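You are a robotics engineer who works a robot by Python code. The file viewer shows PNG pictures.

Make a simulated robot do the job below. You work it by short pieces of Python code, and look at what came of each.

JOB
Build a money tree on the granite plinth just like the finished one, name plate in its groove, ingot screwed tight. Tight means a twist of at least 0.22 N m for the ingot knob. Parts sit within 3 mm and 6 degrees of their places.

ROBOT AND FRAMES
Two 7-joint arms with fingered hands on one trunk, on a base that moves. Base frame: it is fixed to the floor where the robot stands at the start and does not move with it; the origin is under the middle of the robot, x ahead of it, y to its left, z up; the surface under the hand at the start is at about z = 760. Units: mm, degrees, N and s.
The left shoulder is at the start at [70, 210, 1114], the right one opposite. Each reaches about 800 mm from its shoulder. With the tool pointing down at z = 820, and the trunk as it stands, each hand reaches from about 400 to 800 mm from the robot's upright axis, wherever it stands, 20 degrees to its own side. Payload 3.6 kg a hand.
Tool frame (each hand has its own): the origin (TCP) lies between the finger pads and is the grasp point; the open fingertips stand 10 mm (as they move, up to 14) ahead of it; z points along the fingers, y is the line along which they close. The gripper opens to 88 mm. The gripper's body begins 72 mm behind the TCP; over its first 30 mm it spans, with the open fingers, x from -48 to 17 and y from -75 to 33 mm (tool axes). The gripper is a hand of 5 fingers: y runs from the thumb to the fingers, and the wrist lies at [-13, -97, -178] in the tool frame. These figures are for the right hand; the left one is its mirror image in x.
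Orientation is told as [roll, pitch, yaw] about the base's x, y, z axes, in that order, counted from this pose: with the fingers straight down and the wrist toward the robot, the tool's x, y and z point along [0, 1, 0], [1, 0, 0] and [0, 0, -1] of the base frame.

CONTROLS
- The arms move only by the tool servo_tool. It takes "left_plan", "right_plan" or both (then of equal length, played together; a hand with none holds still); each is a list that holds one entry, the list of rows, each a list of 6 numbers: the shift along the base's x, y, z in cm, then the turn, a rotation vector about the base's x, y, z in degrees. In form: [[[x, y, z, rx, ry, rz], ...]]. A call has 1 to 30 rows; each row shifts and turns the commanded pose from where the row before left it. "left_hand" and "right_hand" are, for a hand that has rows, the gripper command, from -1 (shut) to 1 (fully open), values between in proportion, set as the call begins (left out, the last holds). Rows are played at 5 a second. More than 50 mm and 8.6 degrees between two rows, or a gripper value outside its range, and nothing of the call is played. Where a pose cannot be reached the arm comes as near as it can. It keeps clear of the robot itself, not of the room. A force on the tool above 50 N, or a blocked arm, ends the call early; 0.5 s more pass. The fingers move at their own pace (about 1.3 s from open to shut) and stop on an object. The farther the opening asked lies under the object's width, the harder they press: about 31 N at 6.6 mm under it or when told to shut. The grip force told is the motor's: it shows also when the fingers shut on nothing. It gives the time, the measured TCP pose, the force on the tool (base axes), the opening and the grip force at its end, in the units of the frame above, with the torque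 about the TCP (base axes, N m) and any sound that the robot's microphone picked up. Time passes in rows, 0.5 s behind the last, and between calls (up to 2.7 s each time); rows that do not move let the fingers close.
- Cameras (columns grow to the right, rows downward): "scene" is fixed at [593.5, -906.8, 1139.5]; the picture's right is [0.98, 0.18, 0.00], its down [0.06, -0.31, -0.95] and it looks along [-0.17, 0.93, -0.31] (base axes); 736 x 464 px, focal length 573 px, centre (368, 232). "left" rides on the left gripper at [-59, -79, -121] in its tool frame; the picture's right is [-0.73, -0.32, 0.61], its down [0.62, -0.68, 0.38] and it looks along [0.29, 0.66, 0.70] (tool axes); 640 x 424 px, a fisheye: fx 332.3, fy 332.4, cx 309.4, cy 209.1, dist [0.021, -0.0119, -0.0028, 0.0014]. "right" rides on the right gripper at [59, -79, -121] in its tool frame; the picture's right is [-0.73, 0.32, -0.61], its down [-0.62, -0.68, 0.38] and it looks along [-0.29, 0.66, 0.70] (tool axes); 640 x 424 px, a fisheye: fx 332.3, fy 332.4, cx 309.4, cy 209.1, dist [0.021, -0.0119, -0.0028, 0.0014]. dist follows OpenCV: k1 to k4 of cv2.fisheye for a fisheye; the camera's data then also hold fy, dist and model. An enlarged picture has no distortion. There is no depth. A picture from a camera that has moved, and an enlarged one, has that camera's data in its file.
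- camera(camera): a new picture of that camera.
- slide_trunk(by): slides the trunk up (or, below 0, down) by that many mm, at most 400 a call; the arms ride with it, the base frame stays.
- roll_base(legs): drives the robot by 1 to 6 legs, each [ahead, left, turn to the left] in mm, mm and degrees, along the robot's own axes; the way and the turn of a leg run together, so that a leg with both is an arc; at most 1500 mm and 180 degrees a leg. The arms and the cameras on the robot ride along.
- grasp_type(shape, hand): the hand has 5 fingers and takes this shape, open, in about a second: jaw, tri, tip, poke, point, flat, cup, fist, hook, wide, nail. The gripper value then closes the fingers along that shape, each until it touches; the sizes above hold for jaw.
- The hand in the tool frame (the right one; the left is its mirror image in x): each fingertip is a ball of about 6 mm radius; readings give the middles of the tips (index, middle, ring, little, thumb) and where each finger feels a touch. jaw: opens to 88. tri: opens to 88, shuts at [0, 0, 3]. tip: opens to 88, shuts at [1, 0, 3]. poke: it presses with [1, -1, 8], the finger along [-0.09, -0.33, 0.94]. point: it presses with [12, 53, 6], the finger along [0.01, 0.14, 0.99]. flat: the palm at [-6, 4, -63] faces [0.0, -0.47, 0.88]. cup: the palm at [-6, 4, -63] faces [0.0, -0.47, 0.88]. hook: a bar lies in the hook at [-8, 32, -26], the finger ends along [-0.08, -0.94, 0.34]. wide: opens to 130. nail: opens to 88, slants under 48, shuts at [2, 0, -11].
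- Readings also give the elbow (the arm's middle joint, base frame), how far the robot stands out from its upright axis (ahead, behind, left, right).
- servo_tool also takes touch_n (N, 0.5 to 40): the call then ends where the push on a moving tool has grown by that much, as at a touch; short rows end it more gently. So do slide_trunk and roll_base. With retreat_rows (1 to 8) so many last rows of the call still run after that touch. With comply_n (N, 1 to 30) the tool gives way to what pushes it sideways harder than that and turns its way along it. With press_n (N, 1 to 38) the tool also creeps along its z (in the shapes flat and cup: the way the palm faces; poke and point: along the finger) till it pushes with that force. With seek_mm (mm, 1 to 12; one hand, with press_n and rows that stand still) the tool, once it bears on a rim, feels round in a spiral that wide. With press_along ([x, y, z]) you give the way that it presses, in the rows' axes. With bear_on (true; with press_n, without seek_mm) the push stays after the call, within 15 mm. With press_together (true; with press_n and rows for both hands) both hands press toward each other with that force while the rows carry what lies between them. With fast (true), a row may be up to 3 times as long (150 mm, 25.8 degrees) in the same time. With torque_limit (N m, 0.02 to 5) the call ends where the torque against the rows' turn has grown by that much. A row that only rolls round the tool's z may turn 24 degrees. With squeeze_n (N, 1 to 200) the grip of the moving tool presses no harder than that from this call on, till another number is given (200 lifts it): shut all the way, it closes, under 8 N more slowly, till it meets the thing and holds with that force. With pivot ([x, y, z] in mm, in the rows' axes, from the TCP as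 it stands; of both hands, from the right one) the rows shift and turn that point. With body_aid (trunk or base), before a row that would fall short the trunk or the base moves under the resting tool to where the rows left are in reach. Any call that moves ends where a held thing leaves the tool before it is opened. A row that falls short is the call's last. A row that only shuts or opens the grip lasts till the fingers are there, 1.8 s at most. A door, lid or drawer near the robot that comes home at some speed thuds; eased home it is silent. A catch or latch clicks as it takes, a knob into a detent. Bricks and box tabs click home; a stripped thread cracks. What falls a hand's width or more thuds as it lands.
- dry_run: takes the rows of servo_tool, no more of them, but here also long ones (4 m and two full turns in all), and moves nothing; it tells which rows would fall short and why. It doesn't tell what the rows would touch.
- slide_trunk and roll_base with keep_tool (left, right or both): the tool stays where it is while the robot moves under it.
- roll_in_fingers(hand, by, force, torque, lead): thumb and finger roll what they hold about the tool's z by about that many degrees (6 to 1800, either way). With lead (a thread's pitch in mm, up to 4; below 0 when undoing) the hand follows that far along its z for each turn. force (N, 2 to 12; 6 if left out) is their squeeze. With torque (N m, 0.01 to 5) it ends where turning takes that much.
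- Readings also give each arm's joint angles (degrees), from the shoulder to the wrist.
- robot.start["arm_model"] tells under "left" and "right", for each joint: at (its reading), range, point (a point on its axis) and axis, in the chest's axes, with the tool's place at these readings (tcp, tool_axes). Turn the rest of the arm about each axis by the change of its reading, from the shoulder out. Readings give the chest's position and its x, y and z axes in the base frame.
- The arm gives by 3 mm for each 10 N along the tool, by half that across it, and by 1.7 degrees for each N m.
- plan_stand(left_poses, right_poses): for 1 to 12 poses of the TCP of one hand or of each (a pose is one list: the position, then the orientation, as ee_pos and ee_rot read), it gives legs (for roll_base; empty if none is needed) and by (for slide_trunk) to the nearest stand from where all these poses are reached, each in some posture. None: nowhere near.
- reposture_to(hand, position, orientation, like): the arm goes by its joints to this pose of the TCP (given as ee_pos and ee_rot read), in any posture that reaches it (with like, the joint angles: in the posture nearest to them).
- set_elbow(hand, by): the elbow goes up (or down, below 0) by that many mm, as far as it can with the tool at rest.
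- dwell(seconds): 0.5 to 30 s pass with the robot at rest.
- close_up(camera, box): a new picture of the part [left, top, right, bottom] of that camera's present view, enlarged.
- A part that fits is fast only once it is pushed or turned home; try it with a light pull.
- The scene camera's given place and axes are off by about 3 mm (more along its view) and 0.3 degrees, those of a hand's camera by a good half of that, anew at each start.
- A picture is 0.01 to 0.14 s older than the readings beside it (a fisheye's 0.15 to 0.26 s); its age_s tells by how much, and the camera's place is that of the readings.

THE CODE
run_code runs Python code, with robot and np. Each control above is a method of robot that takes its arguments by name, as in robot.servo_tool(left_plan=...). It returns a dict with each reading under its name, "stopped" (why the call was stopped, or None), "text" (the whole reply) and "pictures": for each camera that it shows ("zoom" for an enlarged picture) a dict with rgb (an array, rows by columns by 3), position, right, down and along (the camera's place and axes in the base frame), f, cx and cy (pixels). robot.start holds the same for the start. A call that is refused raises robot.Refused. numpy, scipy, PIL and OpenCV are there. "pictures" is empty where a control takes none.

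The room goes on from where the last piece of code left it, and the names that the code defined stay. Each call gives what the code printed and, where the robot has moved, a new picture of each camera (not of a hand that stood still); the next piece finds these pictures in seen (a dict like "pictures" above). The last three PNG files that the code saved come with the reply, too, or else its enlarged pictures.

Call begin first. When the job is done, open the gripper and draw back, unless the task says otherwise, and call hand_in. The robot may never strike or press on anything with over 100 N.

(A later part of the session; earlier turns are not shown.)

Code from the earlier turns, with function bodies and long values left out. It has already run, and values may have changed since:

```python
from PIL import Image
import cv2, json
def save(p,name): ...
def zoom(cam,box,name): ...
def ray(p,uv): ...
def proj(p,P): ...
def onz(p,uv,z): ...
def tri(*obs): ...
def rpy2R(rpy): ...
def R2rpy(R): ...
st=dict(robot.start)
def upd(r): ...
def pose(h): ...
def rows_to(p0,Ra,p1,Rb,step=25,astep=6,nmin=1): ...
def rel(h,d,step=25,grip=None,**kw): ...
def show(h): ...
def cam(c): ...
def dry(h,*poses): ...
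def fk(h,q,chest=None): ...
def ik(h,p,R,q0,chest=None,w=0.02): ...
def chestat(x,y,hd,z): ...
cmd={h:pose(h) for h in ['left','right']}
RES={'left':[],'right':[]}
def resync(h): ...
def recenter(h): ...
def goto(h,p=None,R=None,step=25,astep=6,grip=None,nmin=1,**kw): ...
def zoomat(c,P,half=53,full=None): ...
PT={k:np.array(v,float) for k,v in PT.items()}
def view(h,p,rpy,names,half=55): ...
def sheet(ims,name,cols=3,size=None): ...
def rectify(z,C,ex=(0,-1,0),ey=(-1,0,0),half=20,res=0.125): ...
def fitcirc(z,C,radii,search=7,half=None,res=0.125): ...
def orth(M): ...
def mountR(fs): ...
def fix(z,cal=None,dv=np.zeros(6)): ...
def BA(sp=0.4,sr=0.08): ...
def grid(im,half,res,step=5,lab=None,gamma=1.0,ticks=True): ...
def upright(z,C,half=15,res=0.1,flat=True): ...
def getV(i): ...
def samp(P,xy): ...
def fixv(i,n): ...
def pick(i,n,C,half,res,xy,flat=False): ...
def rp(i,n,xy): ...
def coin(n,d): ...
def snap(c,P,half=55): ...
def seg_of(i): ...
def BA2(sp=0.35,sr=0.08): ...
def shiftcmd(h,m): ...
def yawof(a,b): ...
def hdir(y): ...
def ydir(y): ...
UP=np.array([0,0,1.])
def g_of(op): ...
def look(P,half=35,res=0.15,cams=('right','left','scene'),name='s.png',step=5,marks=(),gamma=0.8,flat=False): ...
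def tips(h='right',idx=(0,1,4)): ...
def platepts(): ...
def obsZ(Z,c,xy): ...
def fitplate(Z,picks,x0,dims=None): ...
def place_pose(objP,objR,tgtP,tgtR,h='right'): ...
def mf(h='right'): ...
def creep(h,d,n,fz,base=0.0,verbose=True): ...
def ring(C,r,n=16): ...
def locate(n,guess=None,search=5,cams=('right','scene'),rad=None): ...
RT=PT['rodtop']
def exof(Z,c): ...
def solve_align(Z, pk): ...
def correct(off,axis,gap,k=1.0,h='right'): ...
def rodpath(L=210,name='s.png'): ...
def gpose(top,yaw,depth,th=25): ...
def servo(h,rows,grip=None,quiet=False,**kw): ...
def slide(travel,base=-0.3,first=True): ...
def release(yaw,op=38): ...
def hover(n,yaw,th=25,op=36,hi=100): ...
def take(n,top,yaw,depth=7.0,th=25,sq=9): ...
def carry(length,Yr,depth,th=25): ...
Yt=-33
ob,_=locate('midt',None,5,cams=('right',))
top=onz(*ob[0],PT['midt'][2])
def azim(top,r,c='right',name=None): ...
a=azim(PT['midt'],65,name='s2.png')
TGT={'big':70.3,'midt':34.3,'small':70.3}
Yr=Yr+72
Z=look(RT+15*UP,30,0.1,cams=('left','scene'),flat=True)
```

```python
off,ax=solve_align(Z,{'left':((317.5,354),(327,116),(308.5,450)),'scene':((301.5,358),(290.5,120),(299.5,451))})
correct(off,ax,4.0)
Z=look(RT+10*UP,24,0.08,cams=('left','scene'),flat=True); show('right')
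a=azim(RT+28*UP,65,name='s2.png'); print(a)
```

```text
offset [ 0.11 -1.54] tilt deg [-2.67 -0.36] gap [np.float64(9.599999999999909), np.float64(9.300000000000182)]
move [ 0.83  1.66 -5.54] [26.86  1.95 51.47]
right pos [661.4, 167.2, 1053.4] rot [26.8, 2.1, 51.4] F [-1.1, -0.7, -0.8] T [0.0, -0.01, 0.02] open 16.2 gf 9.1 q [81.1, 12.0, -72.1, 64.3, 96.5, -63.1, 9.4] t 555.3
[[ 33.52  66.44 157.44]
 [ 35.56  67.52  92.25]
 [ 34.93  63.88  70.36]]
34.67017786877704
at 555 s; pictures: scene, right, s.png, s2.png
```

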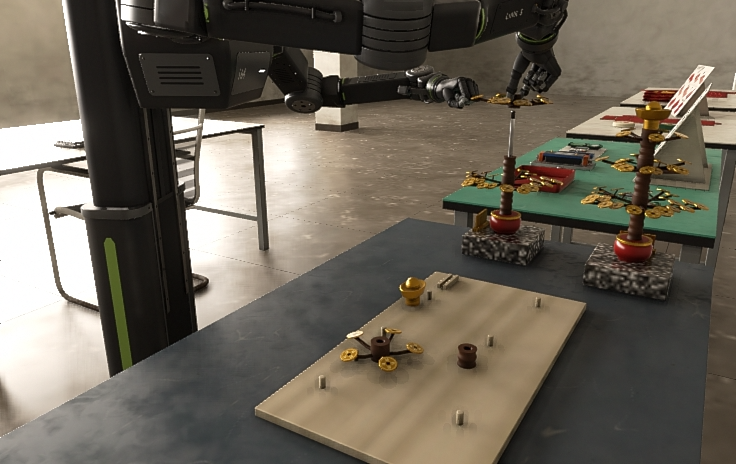

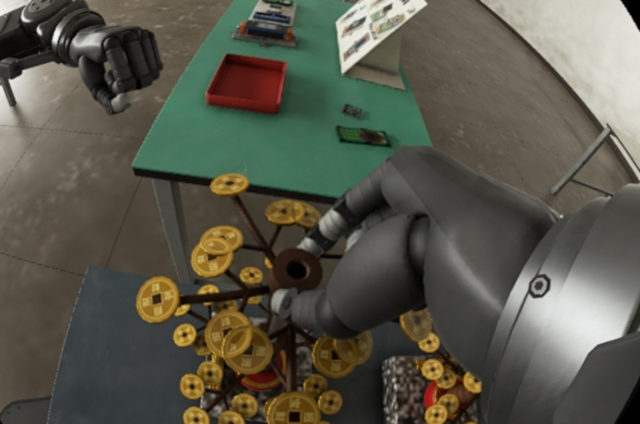

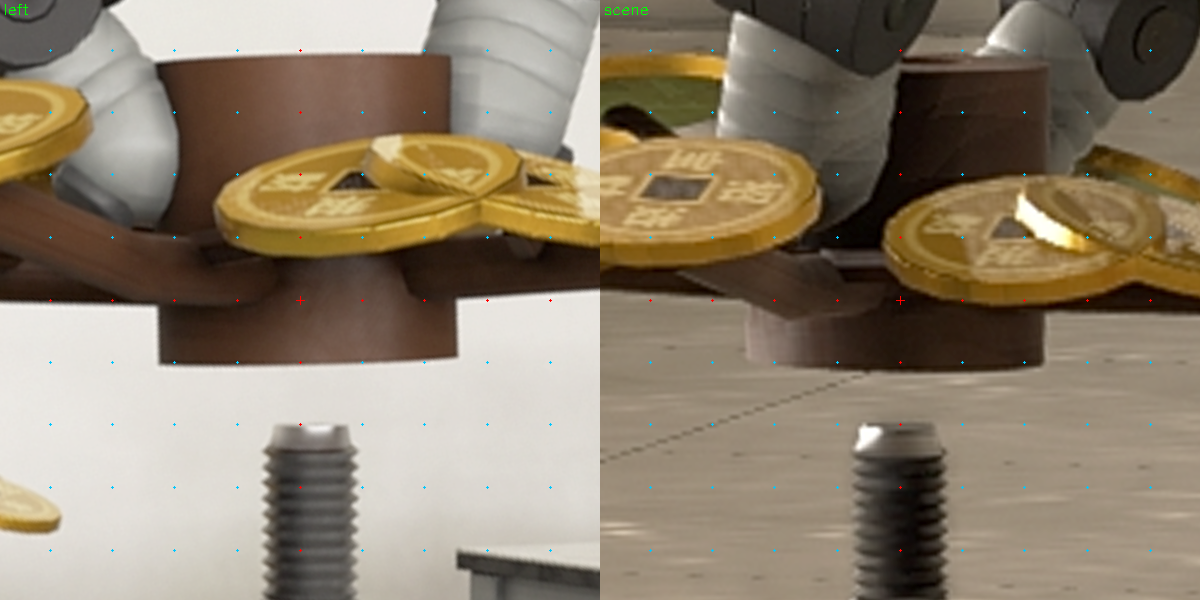

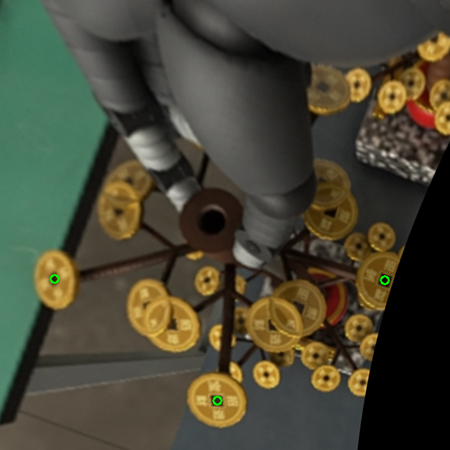

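```python
off,ax=solve_align(Z,{'left':((308.5,360),(301.5,60),(311,425)),'scene':((296,360),(298.5,62),(300,426))})
correct(off*[0.8,0.8,1],ax,4.0,k=0.8)
z0=cmd['right'][0][2]; ok=slide(RT[2]+4-946.3,base=-0.8); print(ok,z0-cmd['right'][0][2])
Z=look(cmd['right'][0]-15*UP,40,0.15,flat=True,step=10,gamma=0.7)
```

```text
offset [-0.28  0.65] tilt deg [0.57 1.41] gap [np.float64(5.2000000000000455), np.float64(5.279999999999973)]
move [ 0.08 -0.89 -1.2 ] [27.21  0.79 51.48]
STOPPED: stopped in row 15 (right hand): the force on the tool changed by as much as was asked; the commanded pose now lies on the row's line, as far along as the tool got
[ 660.07  166.76 1032.6 ] [ 0.3   0.   -0.74]
False 19.834838110709825
at 561 s; pictures: scene, right, s.png
```

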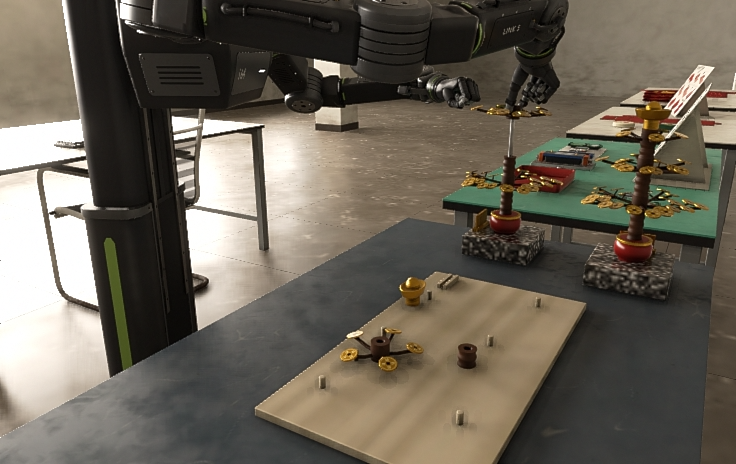

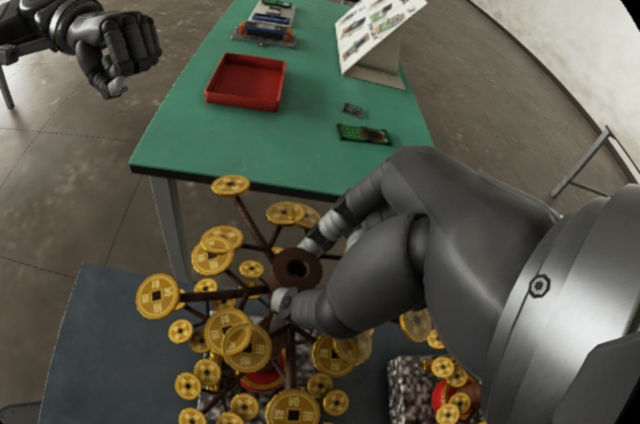

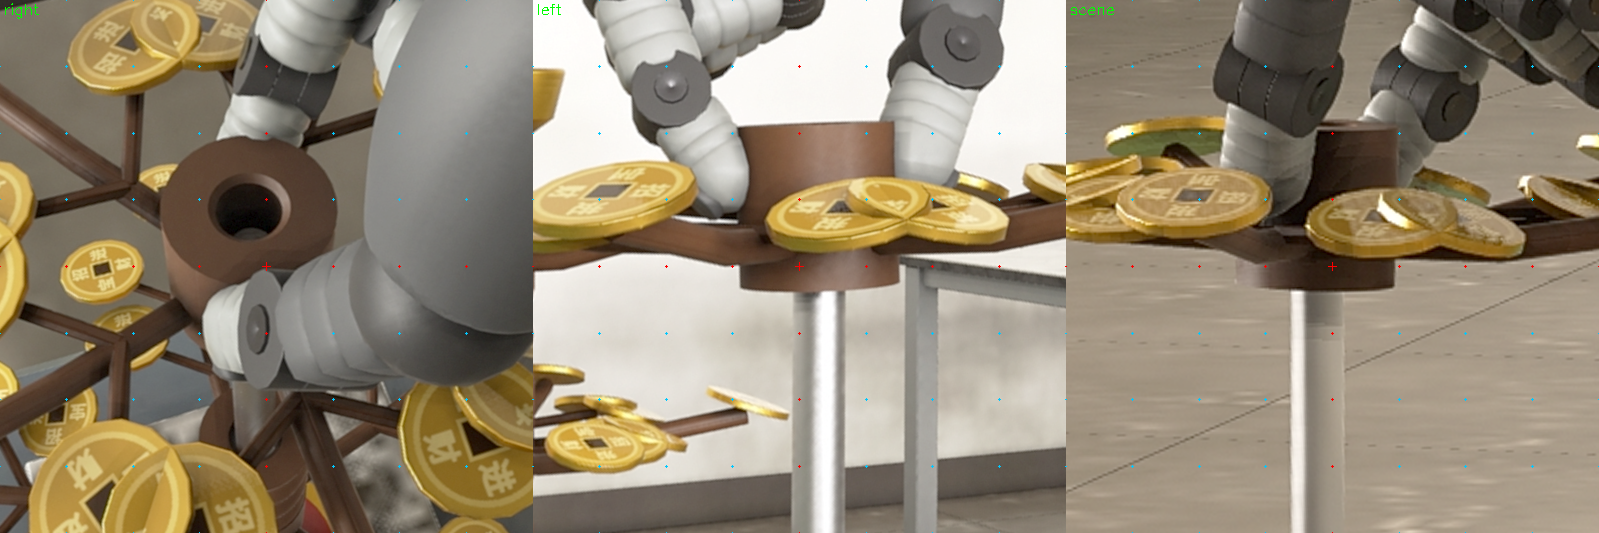

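```python
z0=cmd['right'][0][2]
if not creep('right',[0,0,-1.2],4,2.0,-0.8):
    ok=slide(1014.6-4.8-946.3,base=-0.8,first=False); print(ok,z0-cmd['right'][0][2])
Z=look(cmd['right'][0]-15*UP,40,0.15,flat=True,step=10,gamma=0.7)
a=azim([RT[0],RT[1],970.3],65,name='s2.png'); print(a)
```

```text
0 [ 660.07  166.76 1031.4 ] [ 0.19  0.19 -0.94] [0.0, 0.0, -0.05]
1 [ 660.07  166.76 1030.2 ] [ 0.17 -0.24 -0.82] [-0.02, 0.02, 0.0]
2 [ 660.07  166.76 1029.  ] [ 0.23 -0.01 -0.63] [0.02, 0.0, 0.05]
3 [ 660.07  166.76 1027.8 ] [-0.22 -0.2  -0.96] [-0.04, 0.02, -0.01]
[660.07 166.76 987.8 ] [-0.11 -0.41 -0.64]
[660.07 166.76 968.3 ] [ 0.11  0.43 -0.92]
0 [660.07 166.76 967.3 ] [ 0.43 -0.03 -0.66] [0.03, 0.01, -0.03]
1 [660.07 166.76 966.3 ] [ 0.11 -0.13 -0.49] [0.0, 0.02, -0.01]
2 [660.07 166.76 965.3 ] [-0.11  0.26 -0.56] [-0.01, 0.03, -0.02]
3 [660.07 166.76 964.3 ] [-0.26  0.03 -0.35] [-0.04, -0.02, 0.02]
4 [660.07 166.76 963.3 ] [-0.07  0.3   1.4 ] [0.0, 0.0, -0.02]
True 69.30000000000007
[[ 36.11  65.63 138.71]
 [ 37.2   64.99  85.21]
 [ 35.28  64.27  65.68]
 [ 16.51  62.23  48.21]
 [ 63.36  60.1   27.  ]]
34.6336514146191
at 578 s; pictures: scene, right, s.png, s2.png
```

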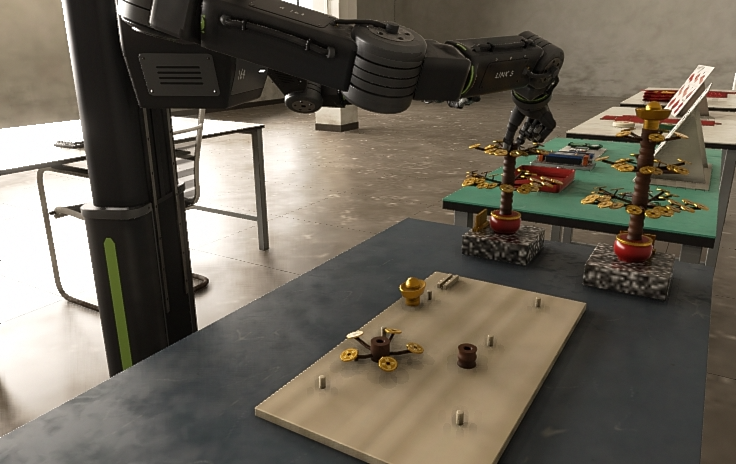

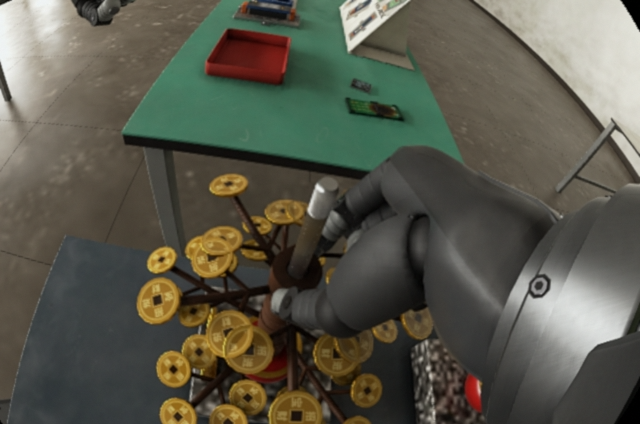

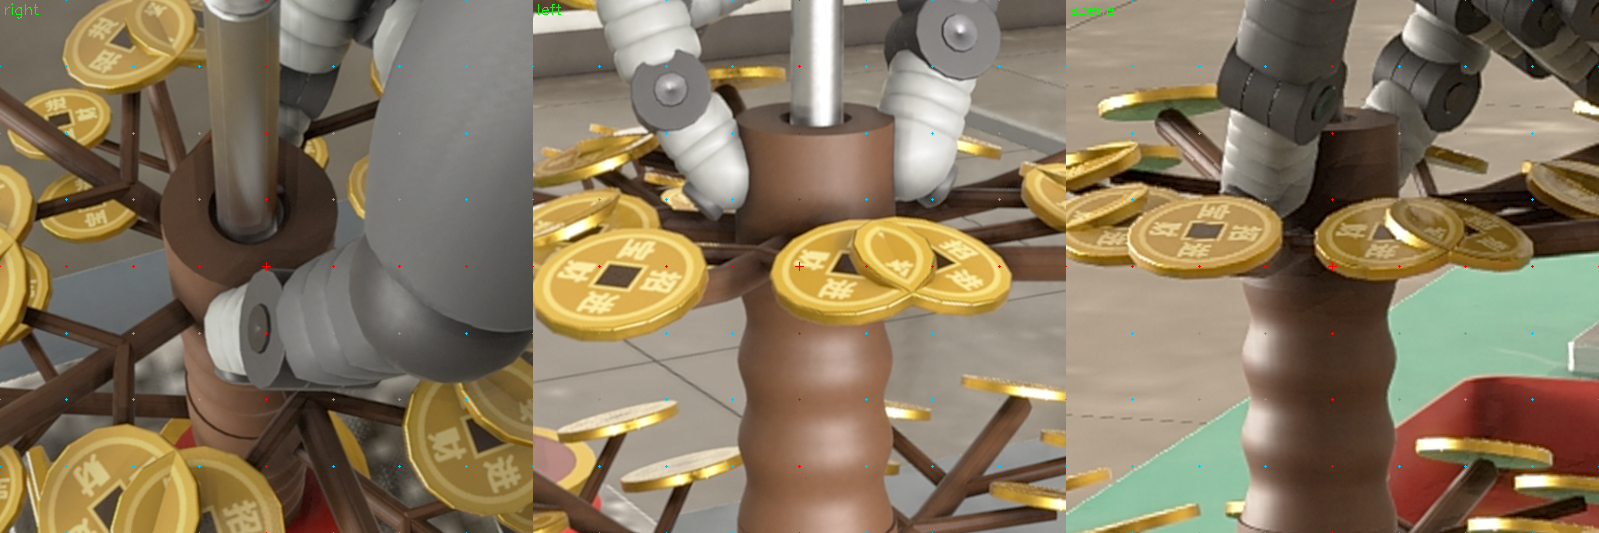

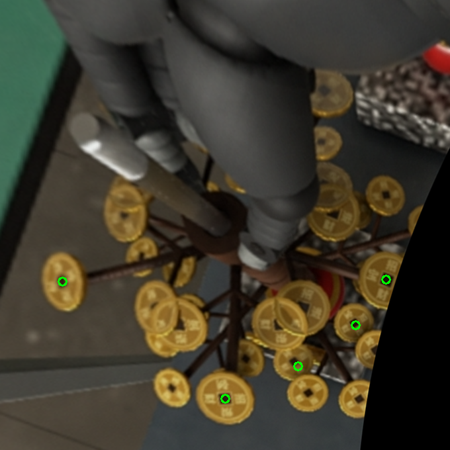

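```python
release(Yr,31)
goto('right',[660,10,1020],rpy2R([25,0,20]),step=14,astep=4)
upd(robot.dwell(seconds=0.5)); print(azim([RT[0],RT[1],970.3],65),azim([RT[0],RT[1],910.3],87))
Ys=12; top=hover('short',Ys,op=36)
Z=look(PT['short']+5*UP,40,0.18,marks=ring(PT['short'],11.5)+tips(idx=(0,4)),step=100); print(np.array(RES['right'])[-3:])
```

```text
right pos [702.4, 133.9, 1007.1] rot [27.5, 0.8, 51.4] F [0.1, 0.2, -0.7] T [0.01, -0.03, -0.02] open 29.2 gf 0.1 q [75.9, 10.5, -67.4, 51.5, 97.6, -63.7, -5.9] t 584.8
[[ 33.33  64.8  109.79]
 [ 33.68  64.93 104.72]
 [ 33.46  64.4   69.84]]
[[ 67.98  87.09 117.67]
 [ 64.19  85.4  113.52]
 [ 50.85  83.18  89.7 ]
 [ 68.02  86.19  82.74]
 [  2.16  89.69  69.56]]
33.49074181881561 65.63360871942635
short scene [ 597.49 -284.54  791.96] d [ 0.  -0.2  0. ] 2.23
right pos [599.2, -285.0, 814.3] rot [24.8, 0.0, 12.2] F [-0.3, 0.1, 0.0] T [-0.04, -0.04, -0.02] open 33.0 gf 0.1 q [40.6, 74.5, -72.6, 88.6, 116.9, -22.6, -15.3] t 597.1
[ 598.51 -285.29  811.6 ]
short right [ 596.11 -283.92  791.96] d [-1.38  0.43  0.  ] 1.92
[[-0.4  -0.7   2.1   0.06  0.13 -0.2 ]
 [-0.89 -0.86  3.24 -0.2  -0.04  0.2 ]
 [ 0.69  0.29  2.7  -0.2  -0.04  0.2 ]]
at 598 s; pictures: scene, right, s2.png, s.png
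```

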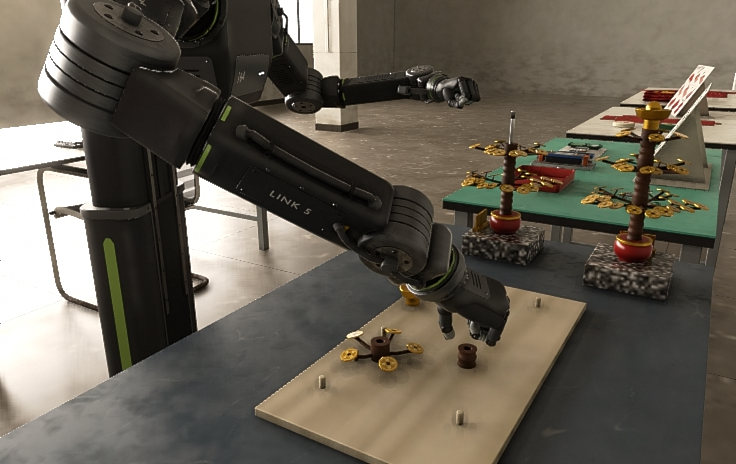

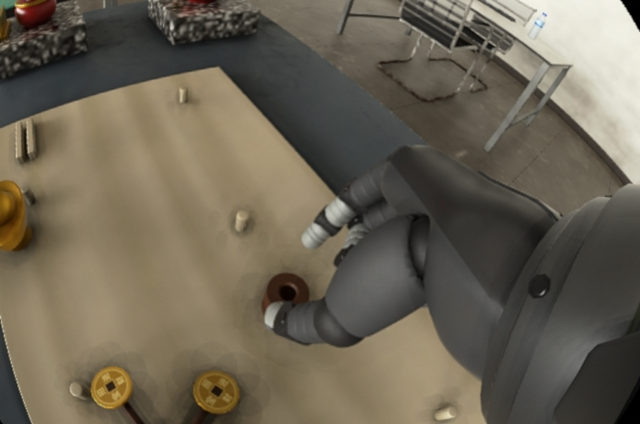

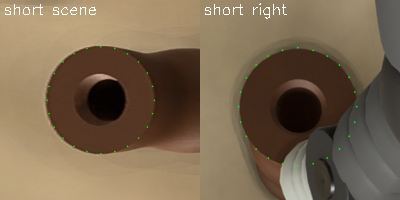

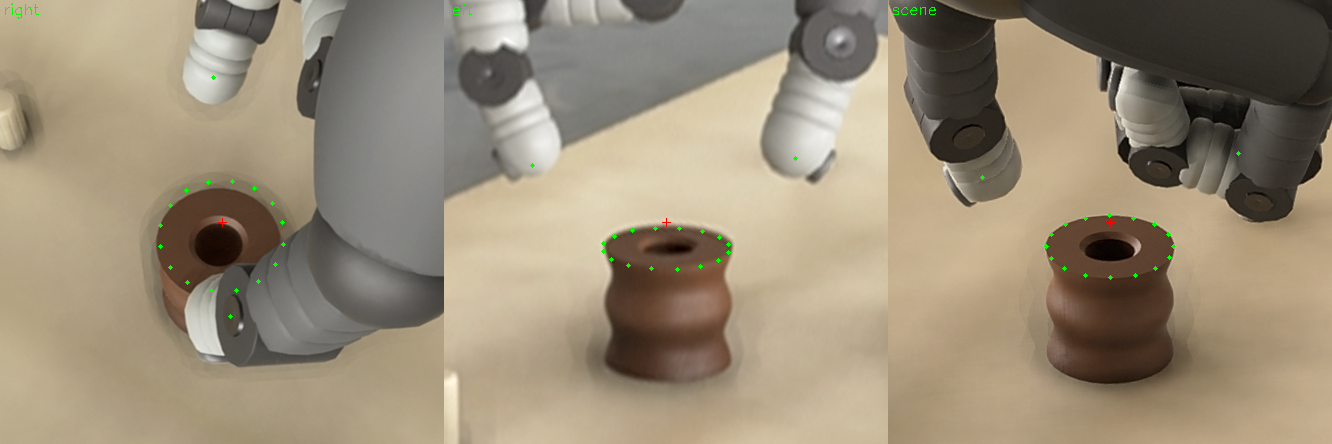

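```python
shiftcmd('right',np.array([0,0,2.4,0,0,0])); ob,_=locate('short',None,5,cams=('right',)); top=onz(*ob[0],PT['short'][2])
ok=take('short',top,Ys,depth=6.0,sq=8)
if ok:
    Yr=22; carry(22,Yr,6.0)
    Z=look(RT+18*UP,24,0.08,cams=('left','scene'),flat=True); print(mf(),st['right_fingertips'])
```

```text
short right [ 597.09 -283.72  791.96] d [-0.4   0.62  0.  ] 1.9
short right [ 597.41 -284.62  791.96] d [-0.08 -0.27  0.  ] 1.96
right pos [598.1, -285.4, 788.4] rot [24.8, 0.0, 12.2] F [-0.3, -0.4, -0.4] T [0.03, 0.01, 0.02] open 33.0 gf 0.0 q [37.1, 71.5, -71.0, 84.7, 120.0, -21.5, -20.6] t 601.7
before grip [-0.17 -0.11  0.03]
right pos [598.1, -285.5, 788.2] rot [24.8, 0.0, 12.2] F [0.5, 0.4, 0.6] T [0.02, -0.01, -0.04] open 14.7 gf 7.6 q [37.1, 71.5, -70.9, 84.7, 120.0, -21.6, -20.7] t 604.7
[[0.3, 11.9, 3.3], [-6.9, -2.3, -48.6], [-20.4, -4.6, -54.5], [-30.7, -6.3, -57.4], [0.2, -16.0, 3.0]] [[-0.8, 9.0, 3.0], None, None, None, [1.2, -12.0, 3.4]] [-0.07  0.09 -0.02]
lifted [ 0.12 -0.01 -0.04] 14.7 [[-0.1, 8.3, 2.6], None, None, None, [0.8, -12.2, 2.4]]
right pos [657.9, 167.0, 1059.7] rot [25.2, -0.1, 21.9] F [-0.2, -0.3, 0.3] T [0.02, -0.04, -0.01] open 16.7 gf 8.1 q [80.2, 18.1, -73.6, 87.0, 64.0, -61.5, 60.3] t 620.1
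[0.25 0.1  0.04] [[1.4, 11.6, 2.9], [-6.9, -2.3, -48.6], [-20.8, -4.4, -55.0], [-30.9, -4.3, -58.8], [1.6, -16.1, 1.7]]
at 621 s; pictures: scene, right, s.png
```

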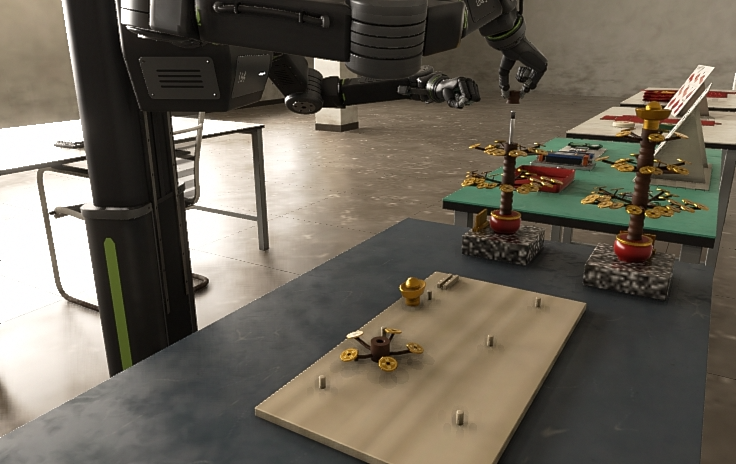

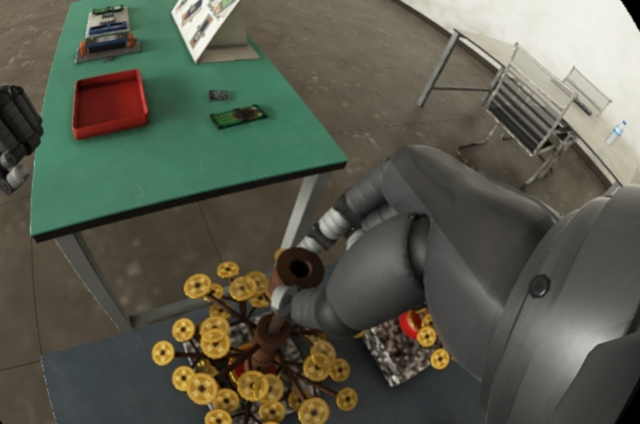

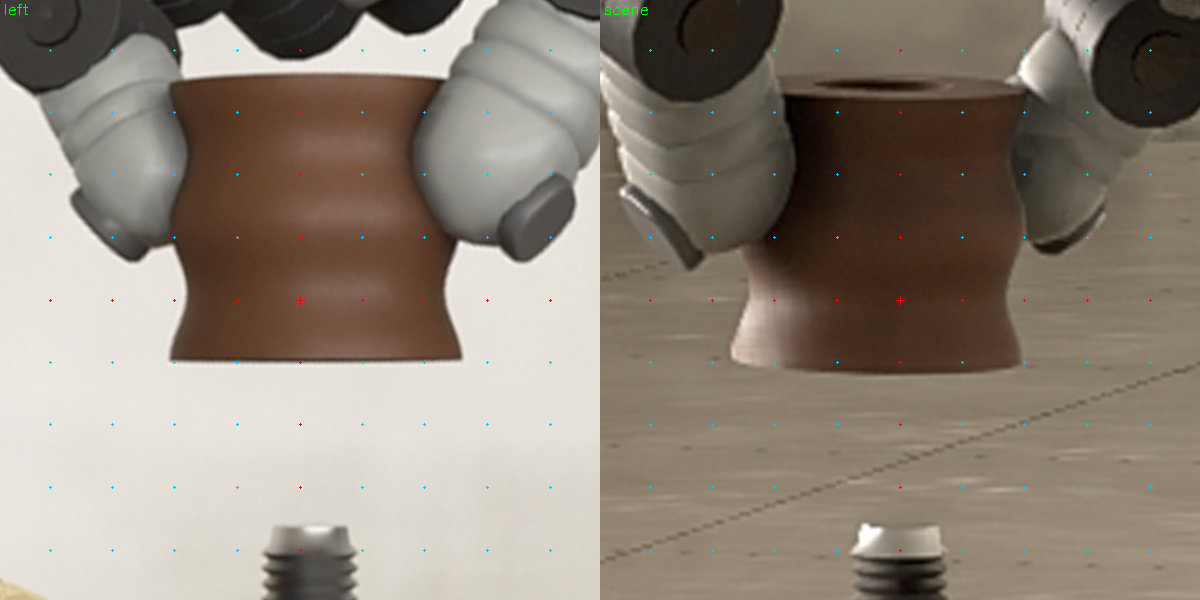

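```python
off,ax=solve_align(Z,{'left':((316,360),(315.5,85),(310,526)),'scene':((276.5,360),(284,87),(299.5,526))})
correct(off,ax,4.0)
Z=look(RT+10*UP,24,0.08,cams=('left','scene'),flat=True); show('right')
```

```text
offset [-1.76  1.36] tilt deg [ 1.48 -1.61] gap [np.float64(13.279999999999973), np.float64(13.279999999999973)]
move [ 1.37 -0.94 -9.16] [22.95 -0.77 22.01]
right pos [659.2, 165.6, 1049.9] rot [23.1, -0.6, 21.8] F [-0.7, -0.2, -0.5] T [-0.01, 0.03, -0.02] open 16.7 gf 7.8 q [80.0, 18.0, -74.7, 87.3, 62.0, -61.7, 60.6] t 622.3
at 622 s; pictures: scene, right, s.png
```

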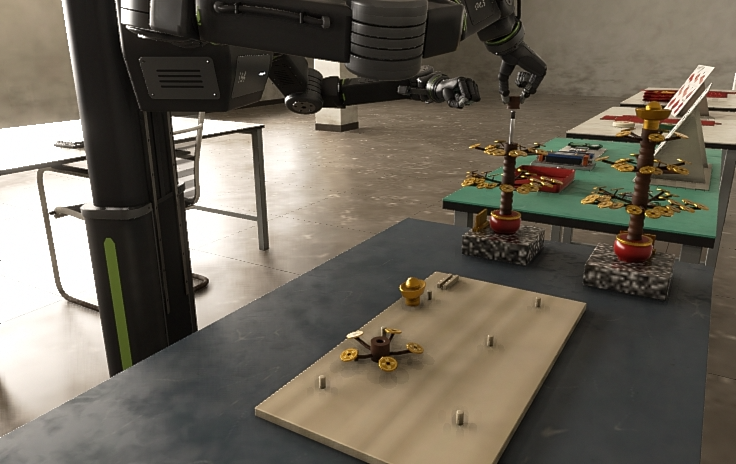

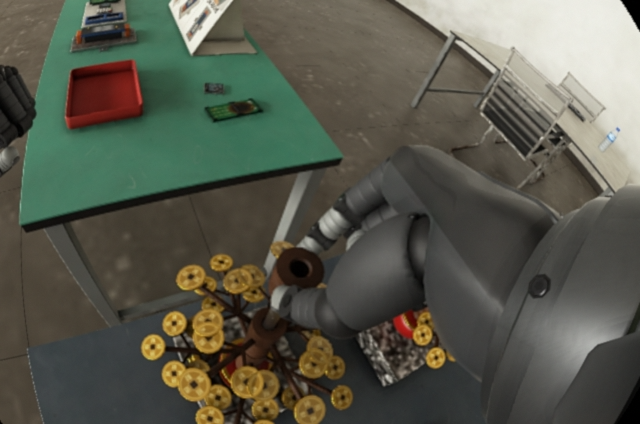

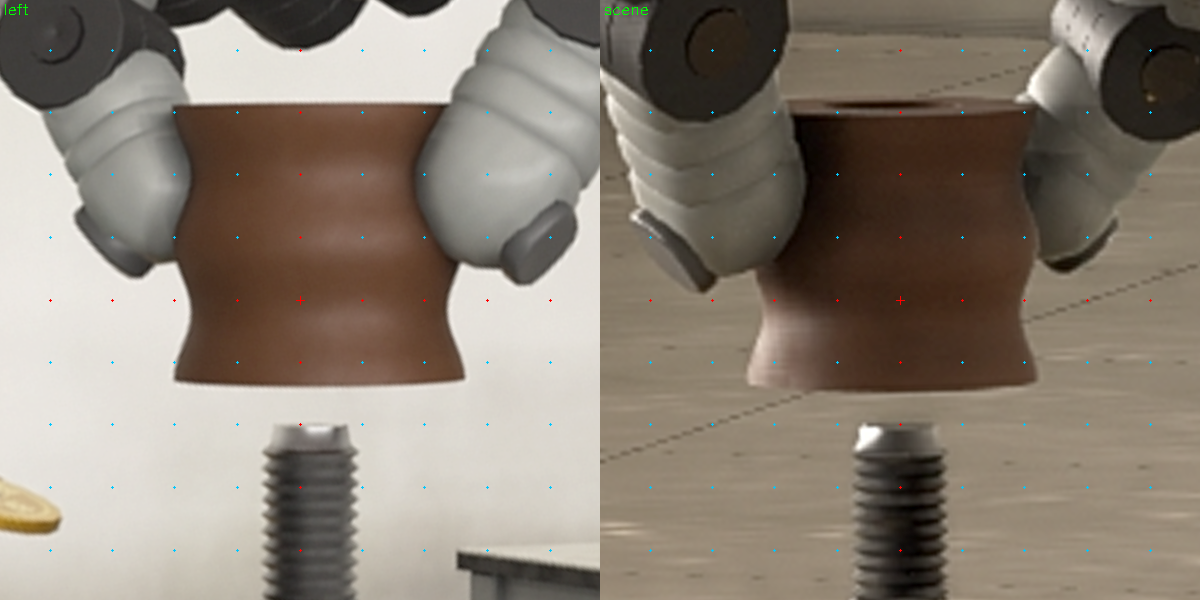

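```python
off,ax=solve_align(Z,{'left':((320,380),(319,104),(310.5,425)),'scene':((293,380),(294,105),(299.5,426))})
rel('right',[-0.8*off[0],-0.8*off[1],0])
z0=cmd['right'][0][2]; ok=slide(RT[2]+off[2]-970.3,base=-0.1); print(ok,z0-cmd['right'][0][2])
Z=look(cmd['right'][0]-12*UP,36,0.14,flat=True,step=10,gamma=0.7)
```

```text
offset [-0.55 -0.52] tilt deg [0.21 0.07] gap [np.float64(3.599999999999909), np.float64(3.6799999999998363)]
[ 660.75  164.8  1024.82] [-0.04  0.08  0.09]
[660.75 164.8  989.95] [-0.75 -0.37  0.06]
0 [660.75 164.8  988.95] [ 0.04 -0.89  0.2 ] [0.04, -0.04, 0.02]
1 [660.75 164.8  987.95] [-0.42 -0.13  0.34] [0.04, 0.04, -0.03]
2 [660.75 164.8  986.95] [-0.11 -0.44  0.03] [-0.03, 0.02, -0.01]
3 [660.75 164.8  985.95] [-0.43 -0.14  0.65] [0.0, 0.05, -0.02]
4 [660.75 164.8  984.95] [-0.03  0.35  1.55] [0.01, -0.02, -0.03]
True 63.87327509709485
at 637 s; pictures: scene, right, s.png
```

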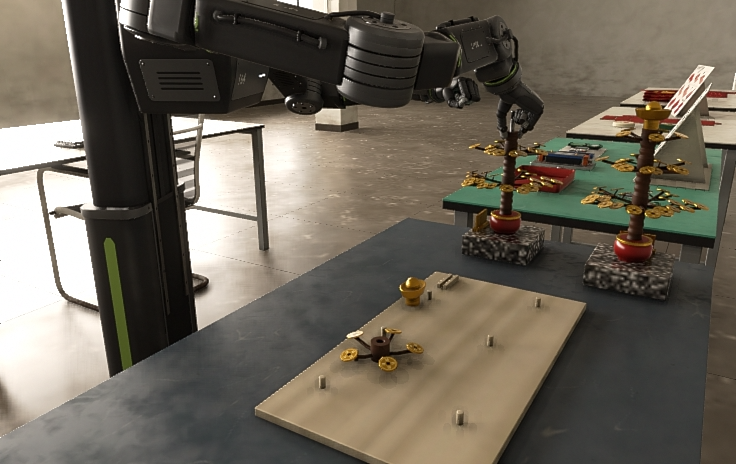

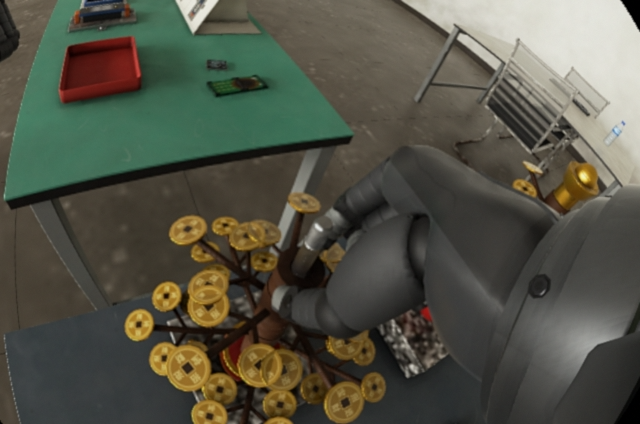

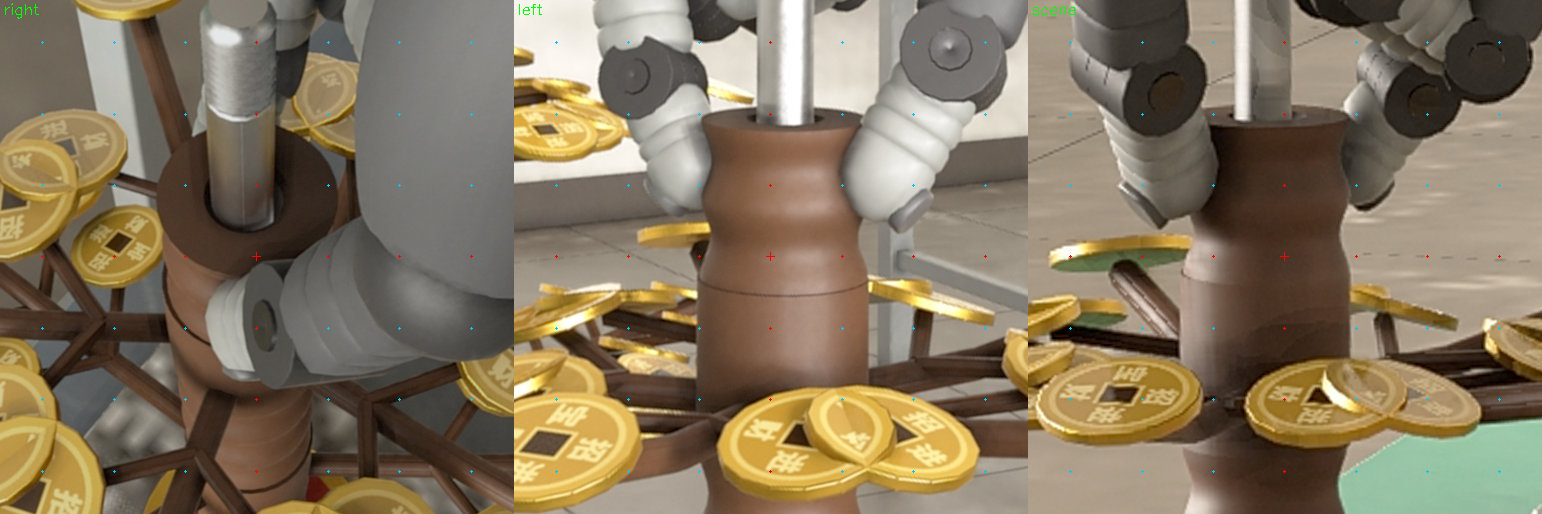

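```python
release(Yr,36)
goto('right',[620,0,1030],rpy2R([25,0,10]),step=14,astep=4)
Yt=-14.3; top=hover('small',Yt,op=34)
Z=look(PT['small']+5*UP,55,0.2,marks=ring(PT['small'],12)+tips(idx=(0,4)),step=100); print(np.array(RES['right'])[-3:])
```

```text
right pos [678.2, 117.1, 1029.5] rot [23.1, -0.6, 21.8] F [0.1, 0.2, -0.1] T [-0.01, 0.03, 0.0] open 36.1 gf 0.1 q [78.3, 24.8, -75.3, 87.9, 65.4, -57.8, 54.5] t 643.7
small scene [ 490.81 -289.2   793.67] d [0.   0.02 0.  ] 2.06
right pos [489.1, -290.1, 814.5] rot [25.3, 0.1, -14.4] F [-0.3, 0.1, 1.1] T [-0.04, 0.0, 0.0] open 35.3 gf 0.2 q [51.4, 92.9, -102.1, 120.7, -11.2, -21.0, 130.1] t 655.7
[ 491.31 -290.53  813.32]
small right [ 493.11 -289.3   793.67] d [ 2.3  -0.07  0.  ] 1.69
[[-2.1   0.3   1.9   0.    0.    0.1 ]
 [-3.81  0.33  1.43  0.19 -0.05  0.1 ]
 [-2.21  0.43  1.18  0.32  0.02 -0.1 ]]
at 657 s; pictures: scene, right, s2.png, s.png
```

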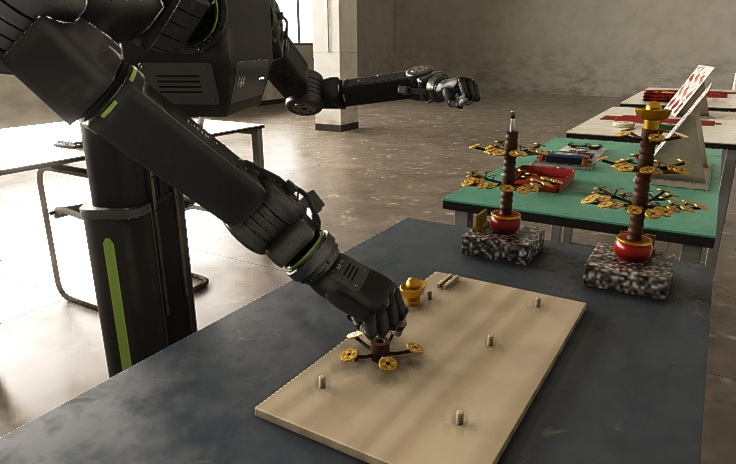

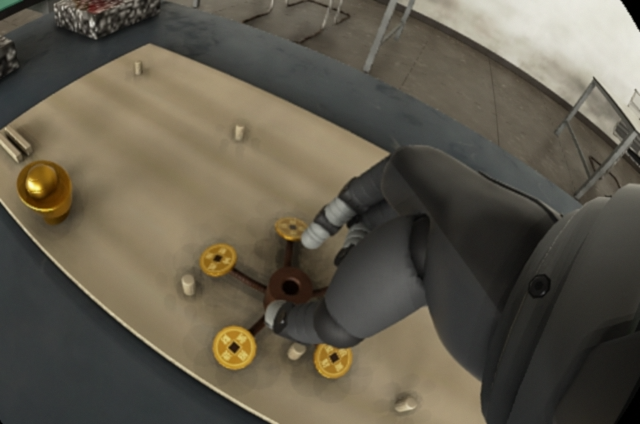

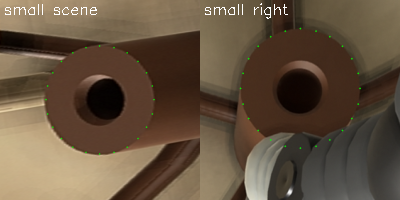

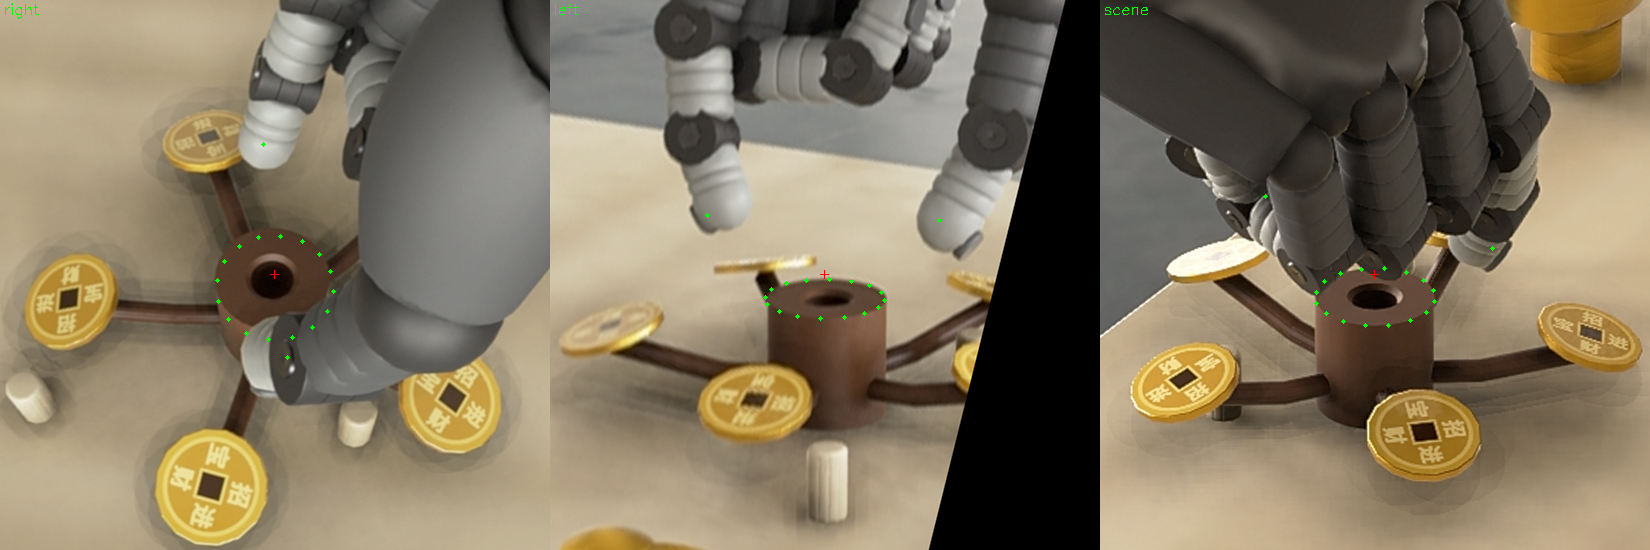

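```python
shiftcmd('right',np.array([0,0,0.8,0,0,0])); ob,_=locate('small',None,5,cams=('right',)); top=onz(*ob[0],PT['small'][2])
ok=take('small',top,Yt,depth=6.3,sq=9)
if ok:
    upd(robot.dwell(seconds=0.5)); a=azim(PT['small'],43.2,name='s2.png'); Yr=Yt+(TGT['small']-a+36)%72-36+72; print(a,Yr)
    if 40<Yr<60:
        carry(24,Yr,6.3)
        Z=look(RT+15*UP,30,0.1,cams=('left','scene'),flat=True); print(mf(),st['right_fingertips'])
```

```text
small right [ 493.44 -289.35  793.67] d [ 2.62 -0.12  0.  ] 1.67
small right [ 490.74 -288.85  793.67] d [-0.07  0.38  0.  ] 1.65
right pos [489.6, -292.3, 790.1] rot [25.3, 0.1, -14.5] F [-0.1, 0.5, 0.0] T [0.01, 0.01, 0.0] open 35.3 gf 0.1 q [49.6, 89.1, -103.6, 116.5, -20.2, -21.5, 138.9] t 660.3
before grip [0.19 0.47 0.13]
right pos [489.7, -292.5, 790.0] rot [25.3, 0.1, -14.4] F [0.1, 0.6, -0.5] T [-0.01, -0.04, 0.01] open 18.6 gf 9.1 q [49.6, 89.1, -103.6, 116.4, -20.2, -21.5, 138.9] t 663.4
[[0.4, 13.1, 2.6], [-7.0, -2.9, -49.0], [-21.0, -5.3, -55.2], [-31.6, -4.4, -59.2], [0.6, -16.7, 2.7]] [[0.0, 10.4, 3.1], None, None, None, [1.1, -12.8, 3.2]] [-0.01  0.15 -0.01]
[[ 67.45  43.26 161.91]
 [ 67.75  43.95 130.34]
 [ 66.63  43.17 117.59]]
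67.27539614988737 60.72460385011263
at 664 s; pictures: scene, right, s2.png
```

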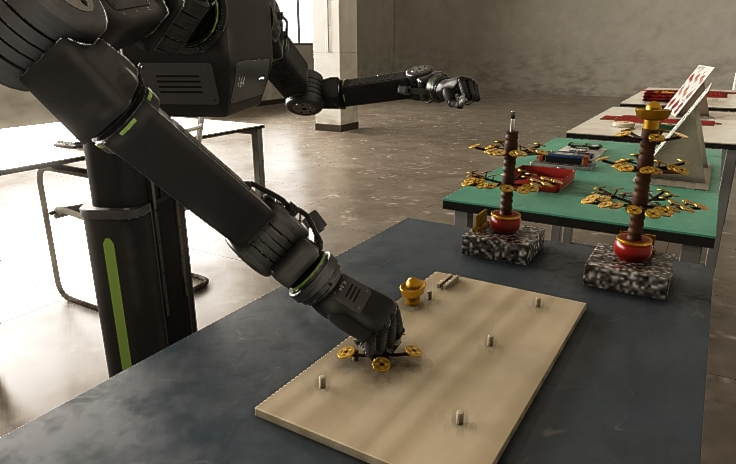

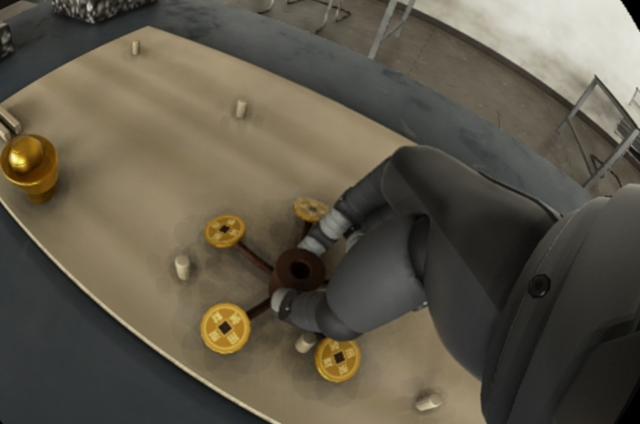

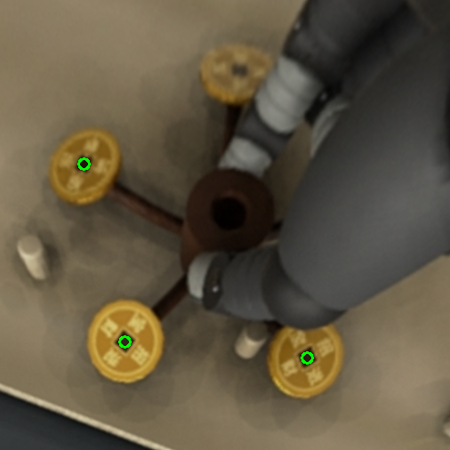

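```python
Yr=Yr-72
r=dry('right',(PT['small']+100*UP,rpy2R([25,0,Yt])),([540,-150,1085],rpy2R([25,0,Yt])),(RT+55*UP,rpy2R([25,0,Yr])),(RT-18*UP,rpy2R([25,0,Yr]))); print(r['text'][:300])
if r['text'].startswith('every row'):
    carry(24,Yr,6.3)
    Z=look(RT+15*UP,30,0.1,cams=('left','scene'),flat=True); print(mf(),st['right_fingertips'])
```

```text
every row is in reach
right fingertips at the last pose, as now bent (base frame): [[672.0, 166.0, 1009.0], [651.0, 142.0, 1053.0], [646.0, 127.0, 1053.0], [644.0, 117.0, 1052.0], [642.0, 172.0, 1010.0]]
lifted [-0.13  0.27 -0.25] 18.6 [[0.6, 10.2, 3.2], None, None, None, [0.6, -12.9, 2.0]]
right pos [657.1, 164.7, 1059.8] rot [25.2, 0.2, -11.4] F [-1.3, 0.5, -0.1] T [0.03, 0.03, 0.0] open 18.3 gf 9.2 q [100.9, 13.7, -99.5, 93.5, 57.5, -67.4, 114.7] t 679.7
[-0.27 -0.22 -0.12] [[0.4, 13.1, 2.6], [-7.1, -2.0, -48.8], [-20.7, -4.4, -56.0], [-31.5, -4.4, -60.2], [-0.4, -16.4, 2.3]]
at 680 s; pictures: scene, right, s.png
```

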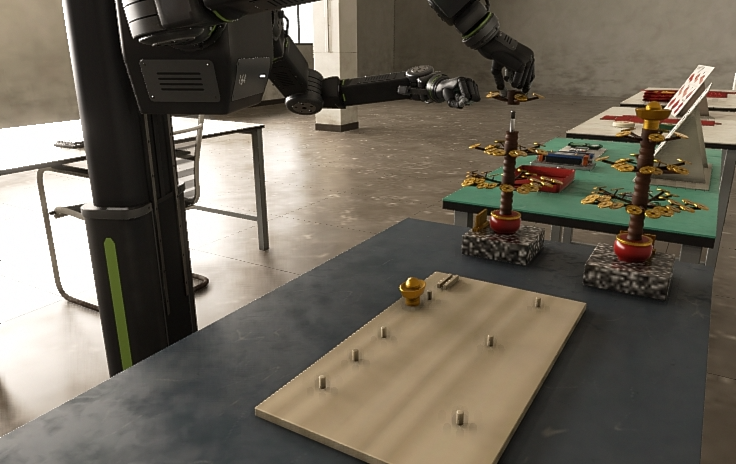

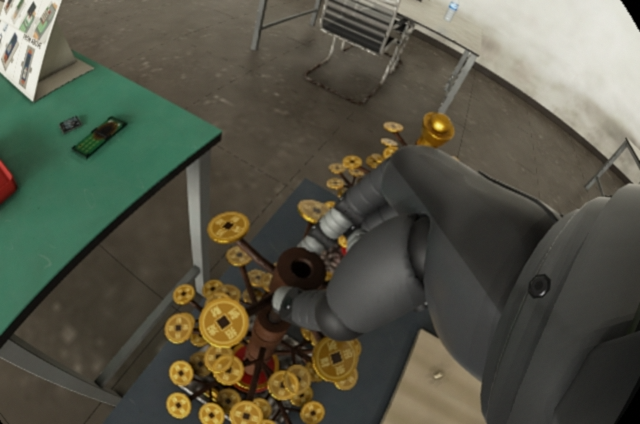

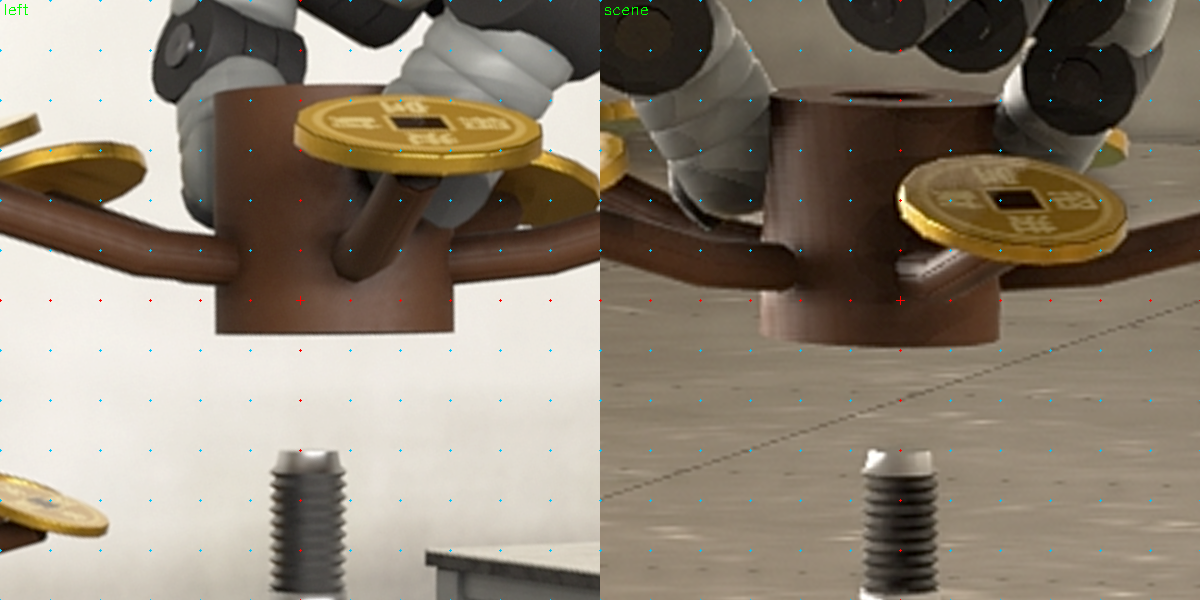

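```python
off,ax=solve_align(Z,{'left':((335,332),(333.5,94),(308.5,451)),'scene':((280,336),(288.5,96),(299.5,451))})
correct(off,ax,4.0)
Z=look(RT+10*UP,24,0.08,cams=('left','scene'),flat=True); show('right')
a=azim(RT+28*UP,43.2,name='s2.png'); print(a)
```

```text
offset [-2.05 -1.67] tilt deg [ 1.93 -1.75] gap [np.float64(11.900000000000091), np.float64(11.5)]
move [ 1.43  2.24 -7.64] [ 23.66  -2.23 -11.25]
right pos [657.7, 166.4, 1052.5] rot [23.8, -2.0, -11.2] F [0.4, 0.7, -0.1] T [-0.02, 0.02, 0.03] open 18.3 gf 9.4 q [101.2, 12.3, -101.5, 93.2, 55.4, -67.7, 115.9] t 681.8
[[ 64.39  43.68 156.16]
 [ 67.34  45.11 115.17]
 [ 65.77  41.04 103.76]]
65.8336620437687
at 682 s; pictures: scene, right, s.png, s2.png
```

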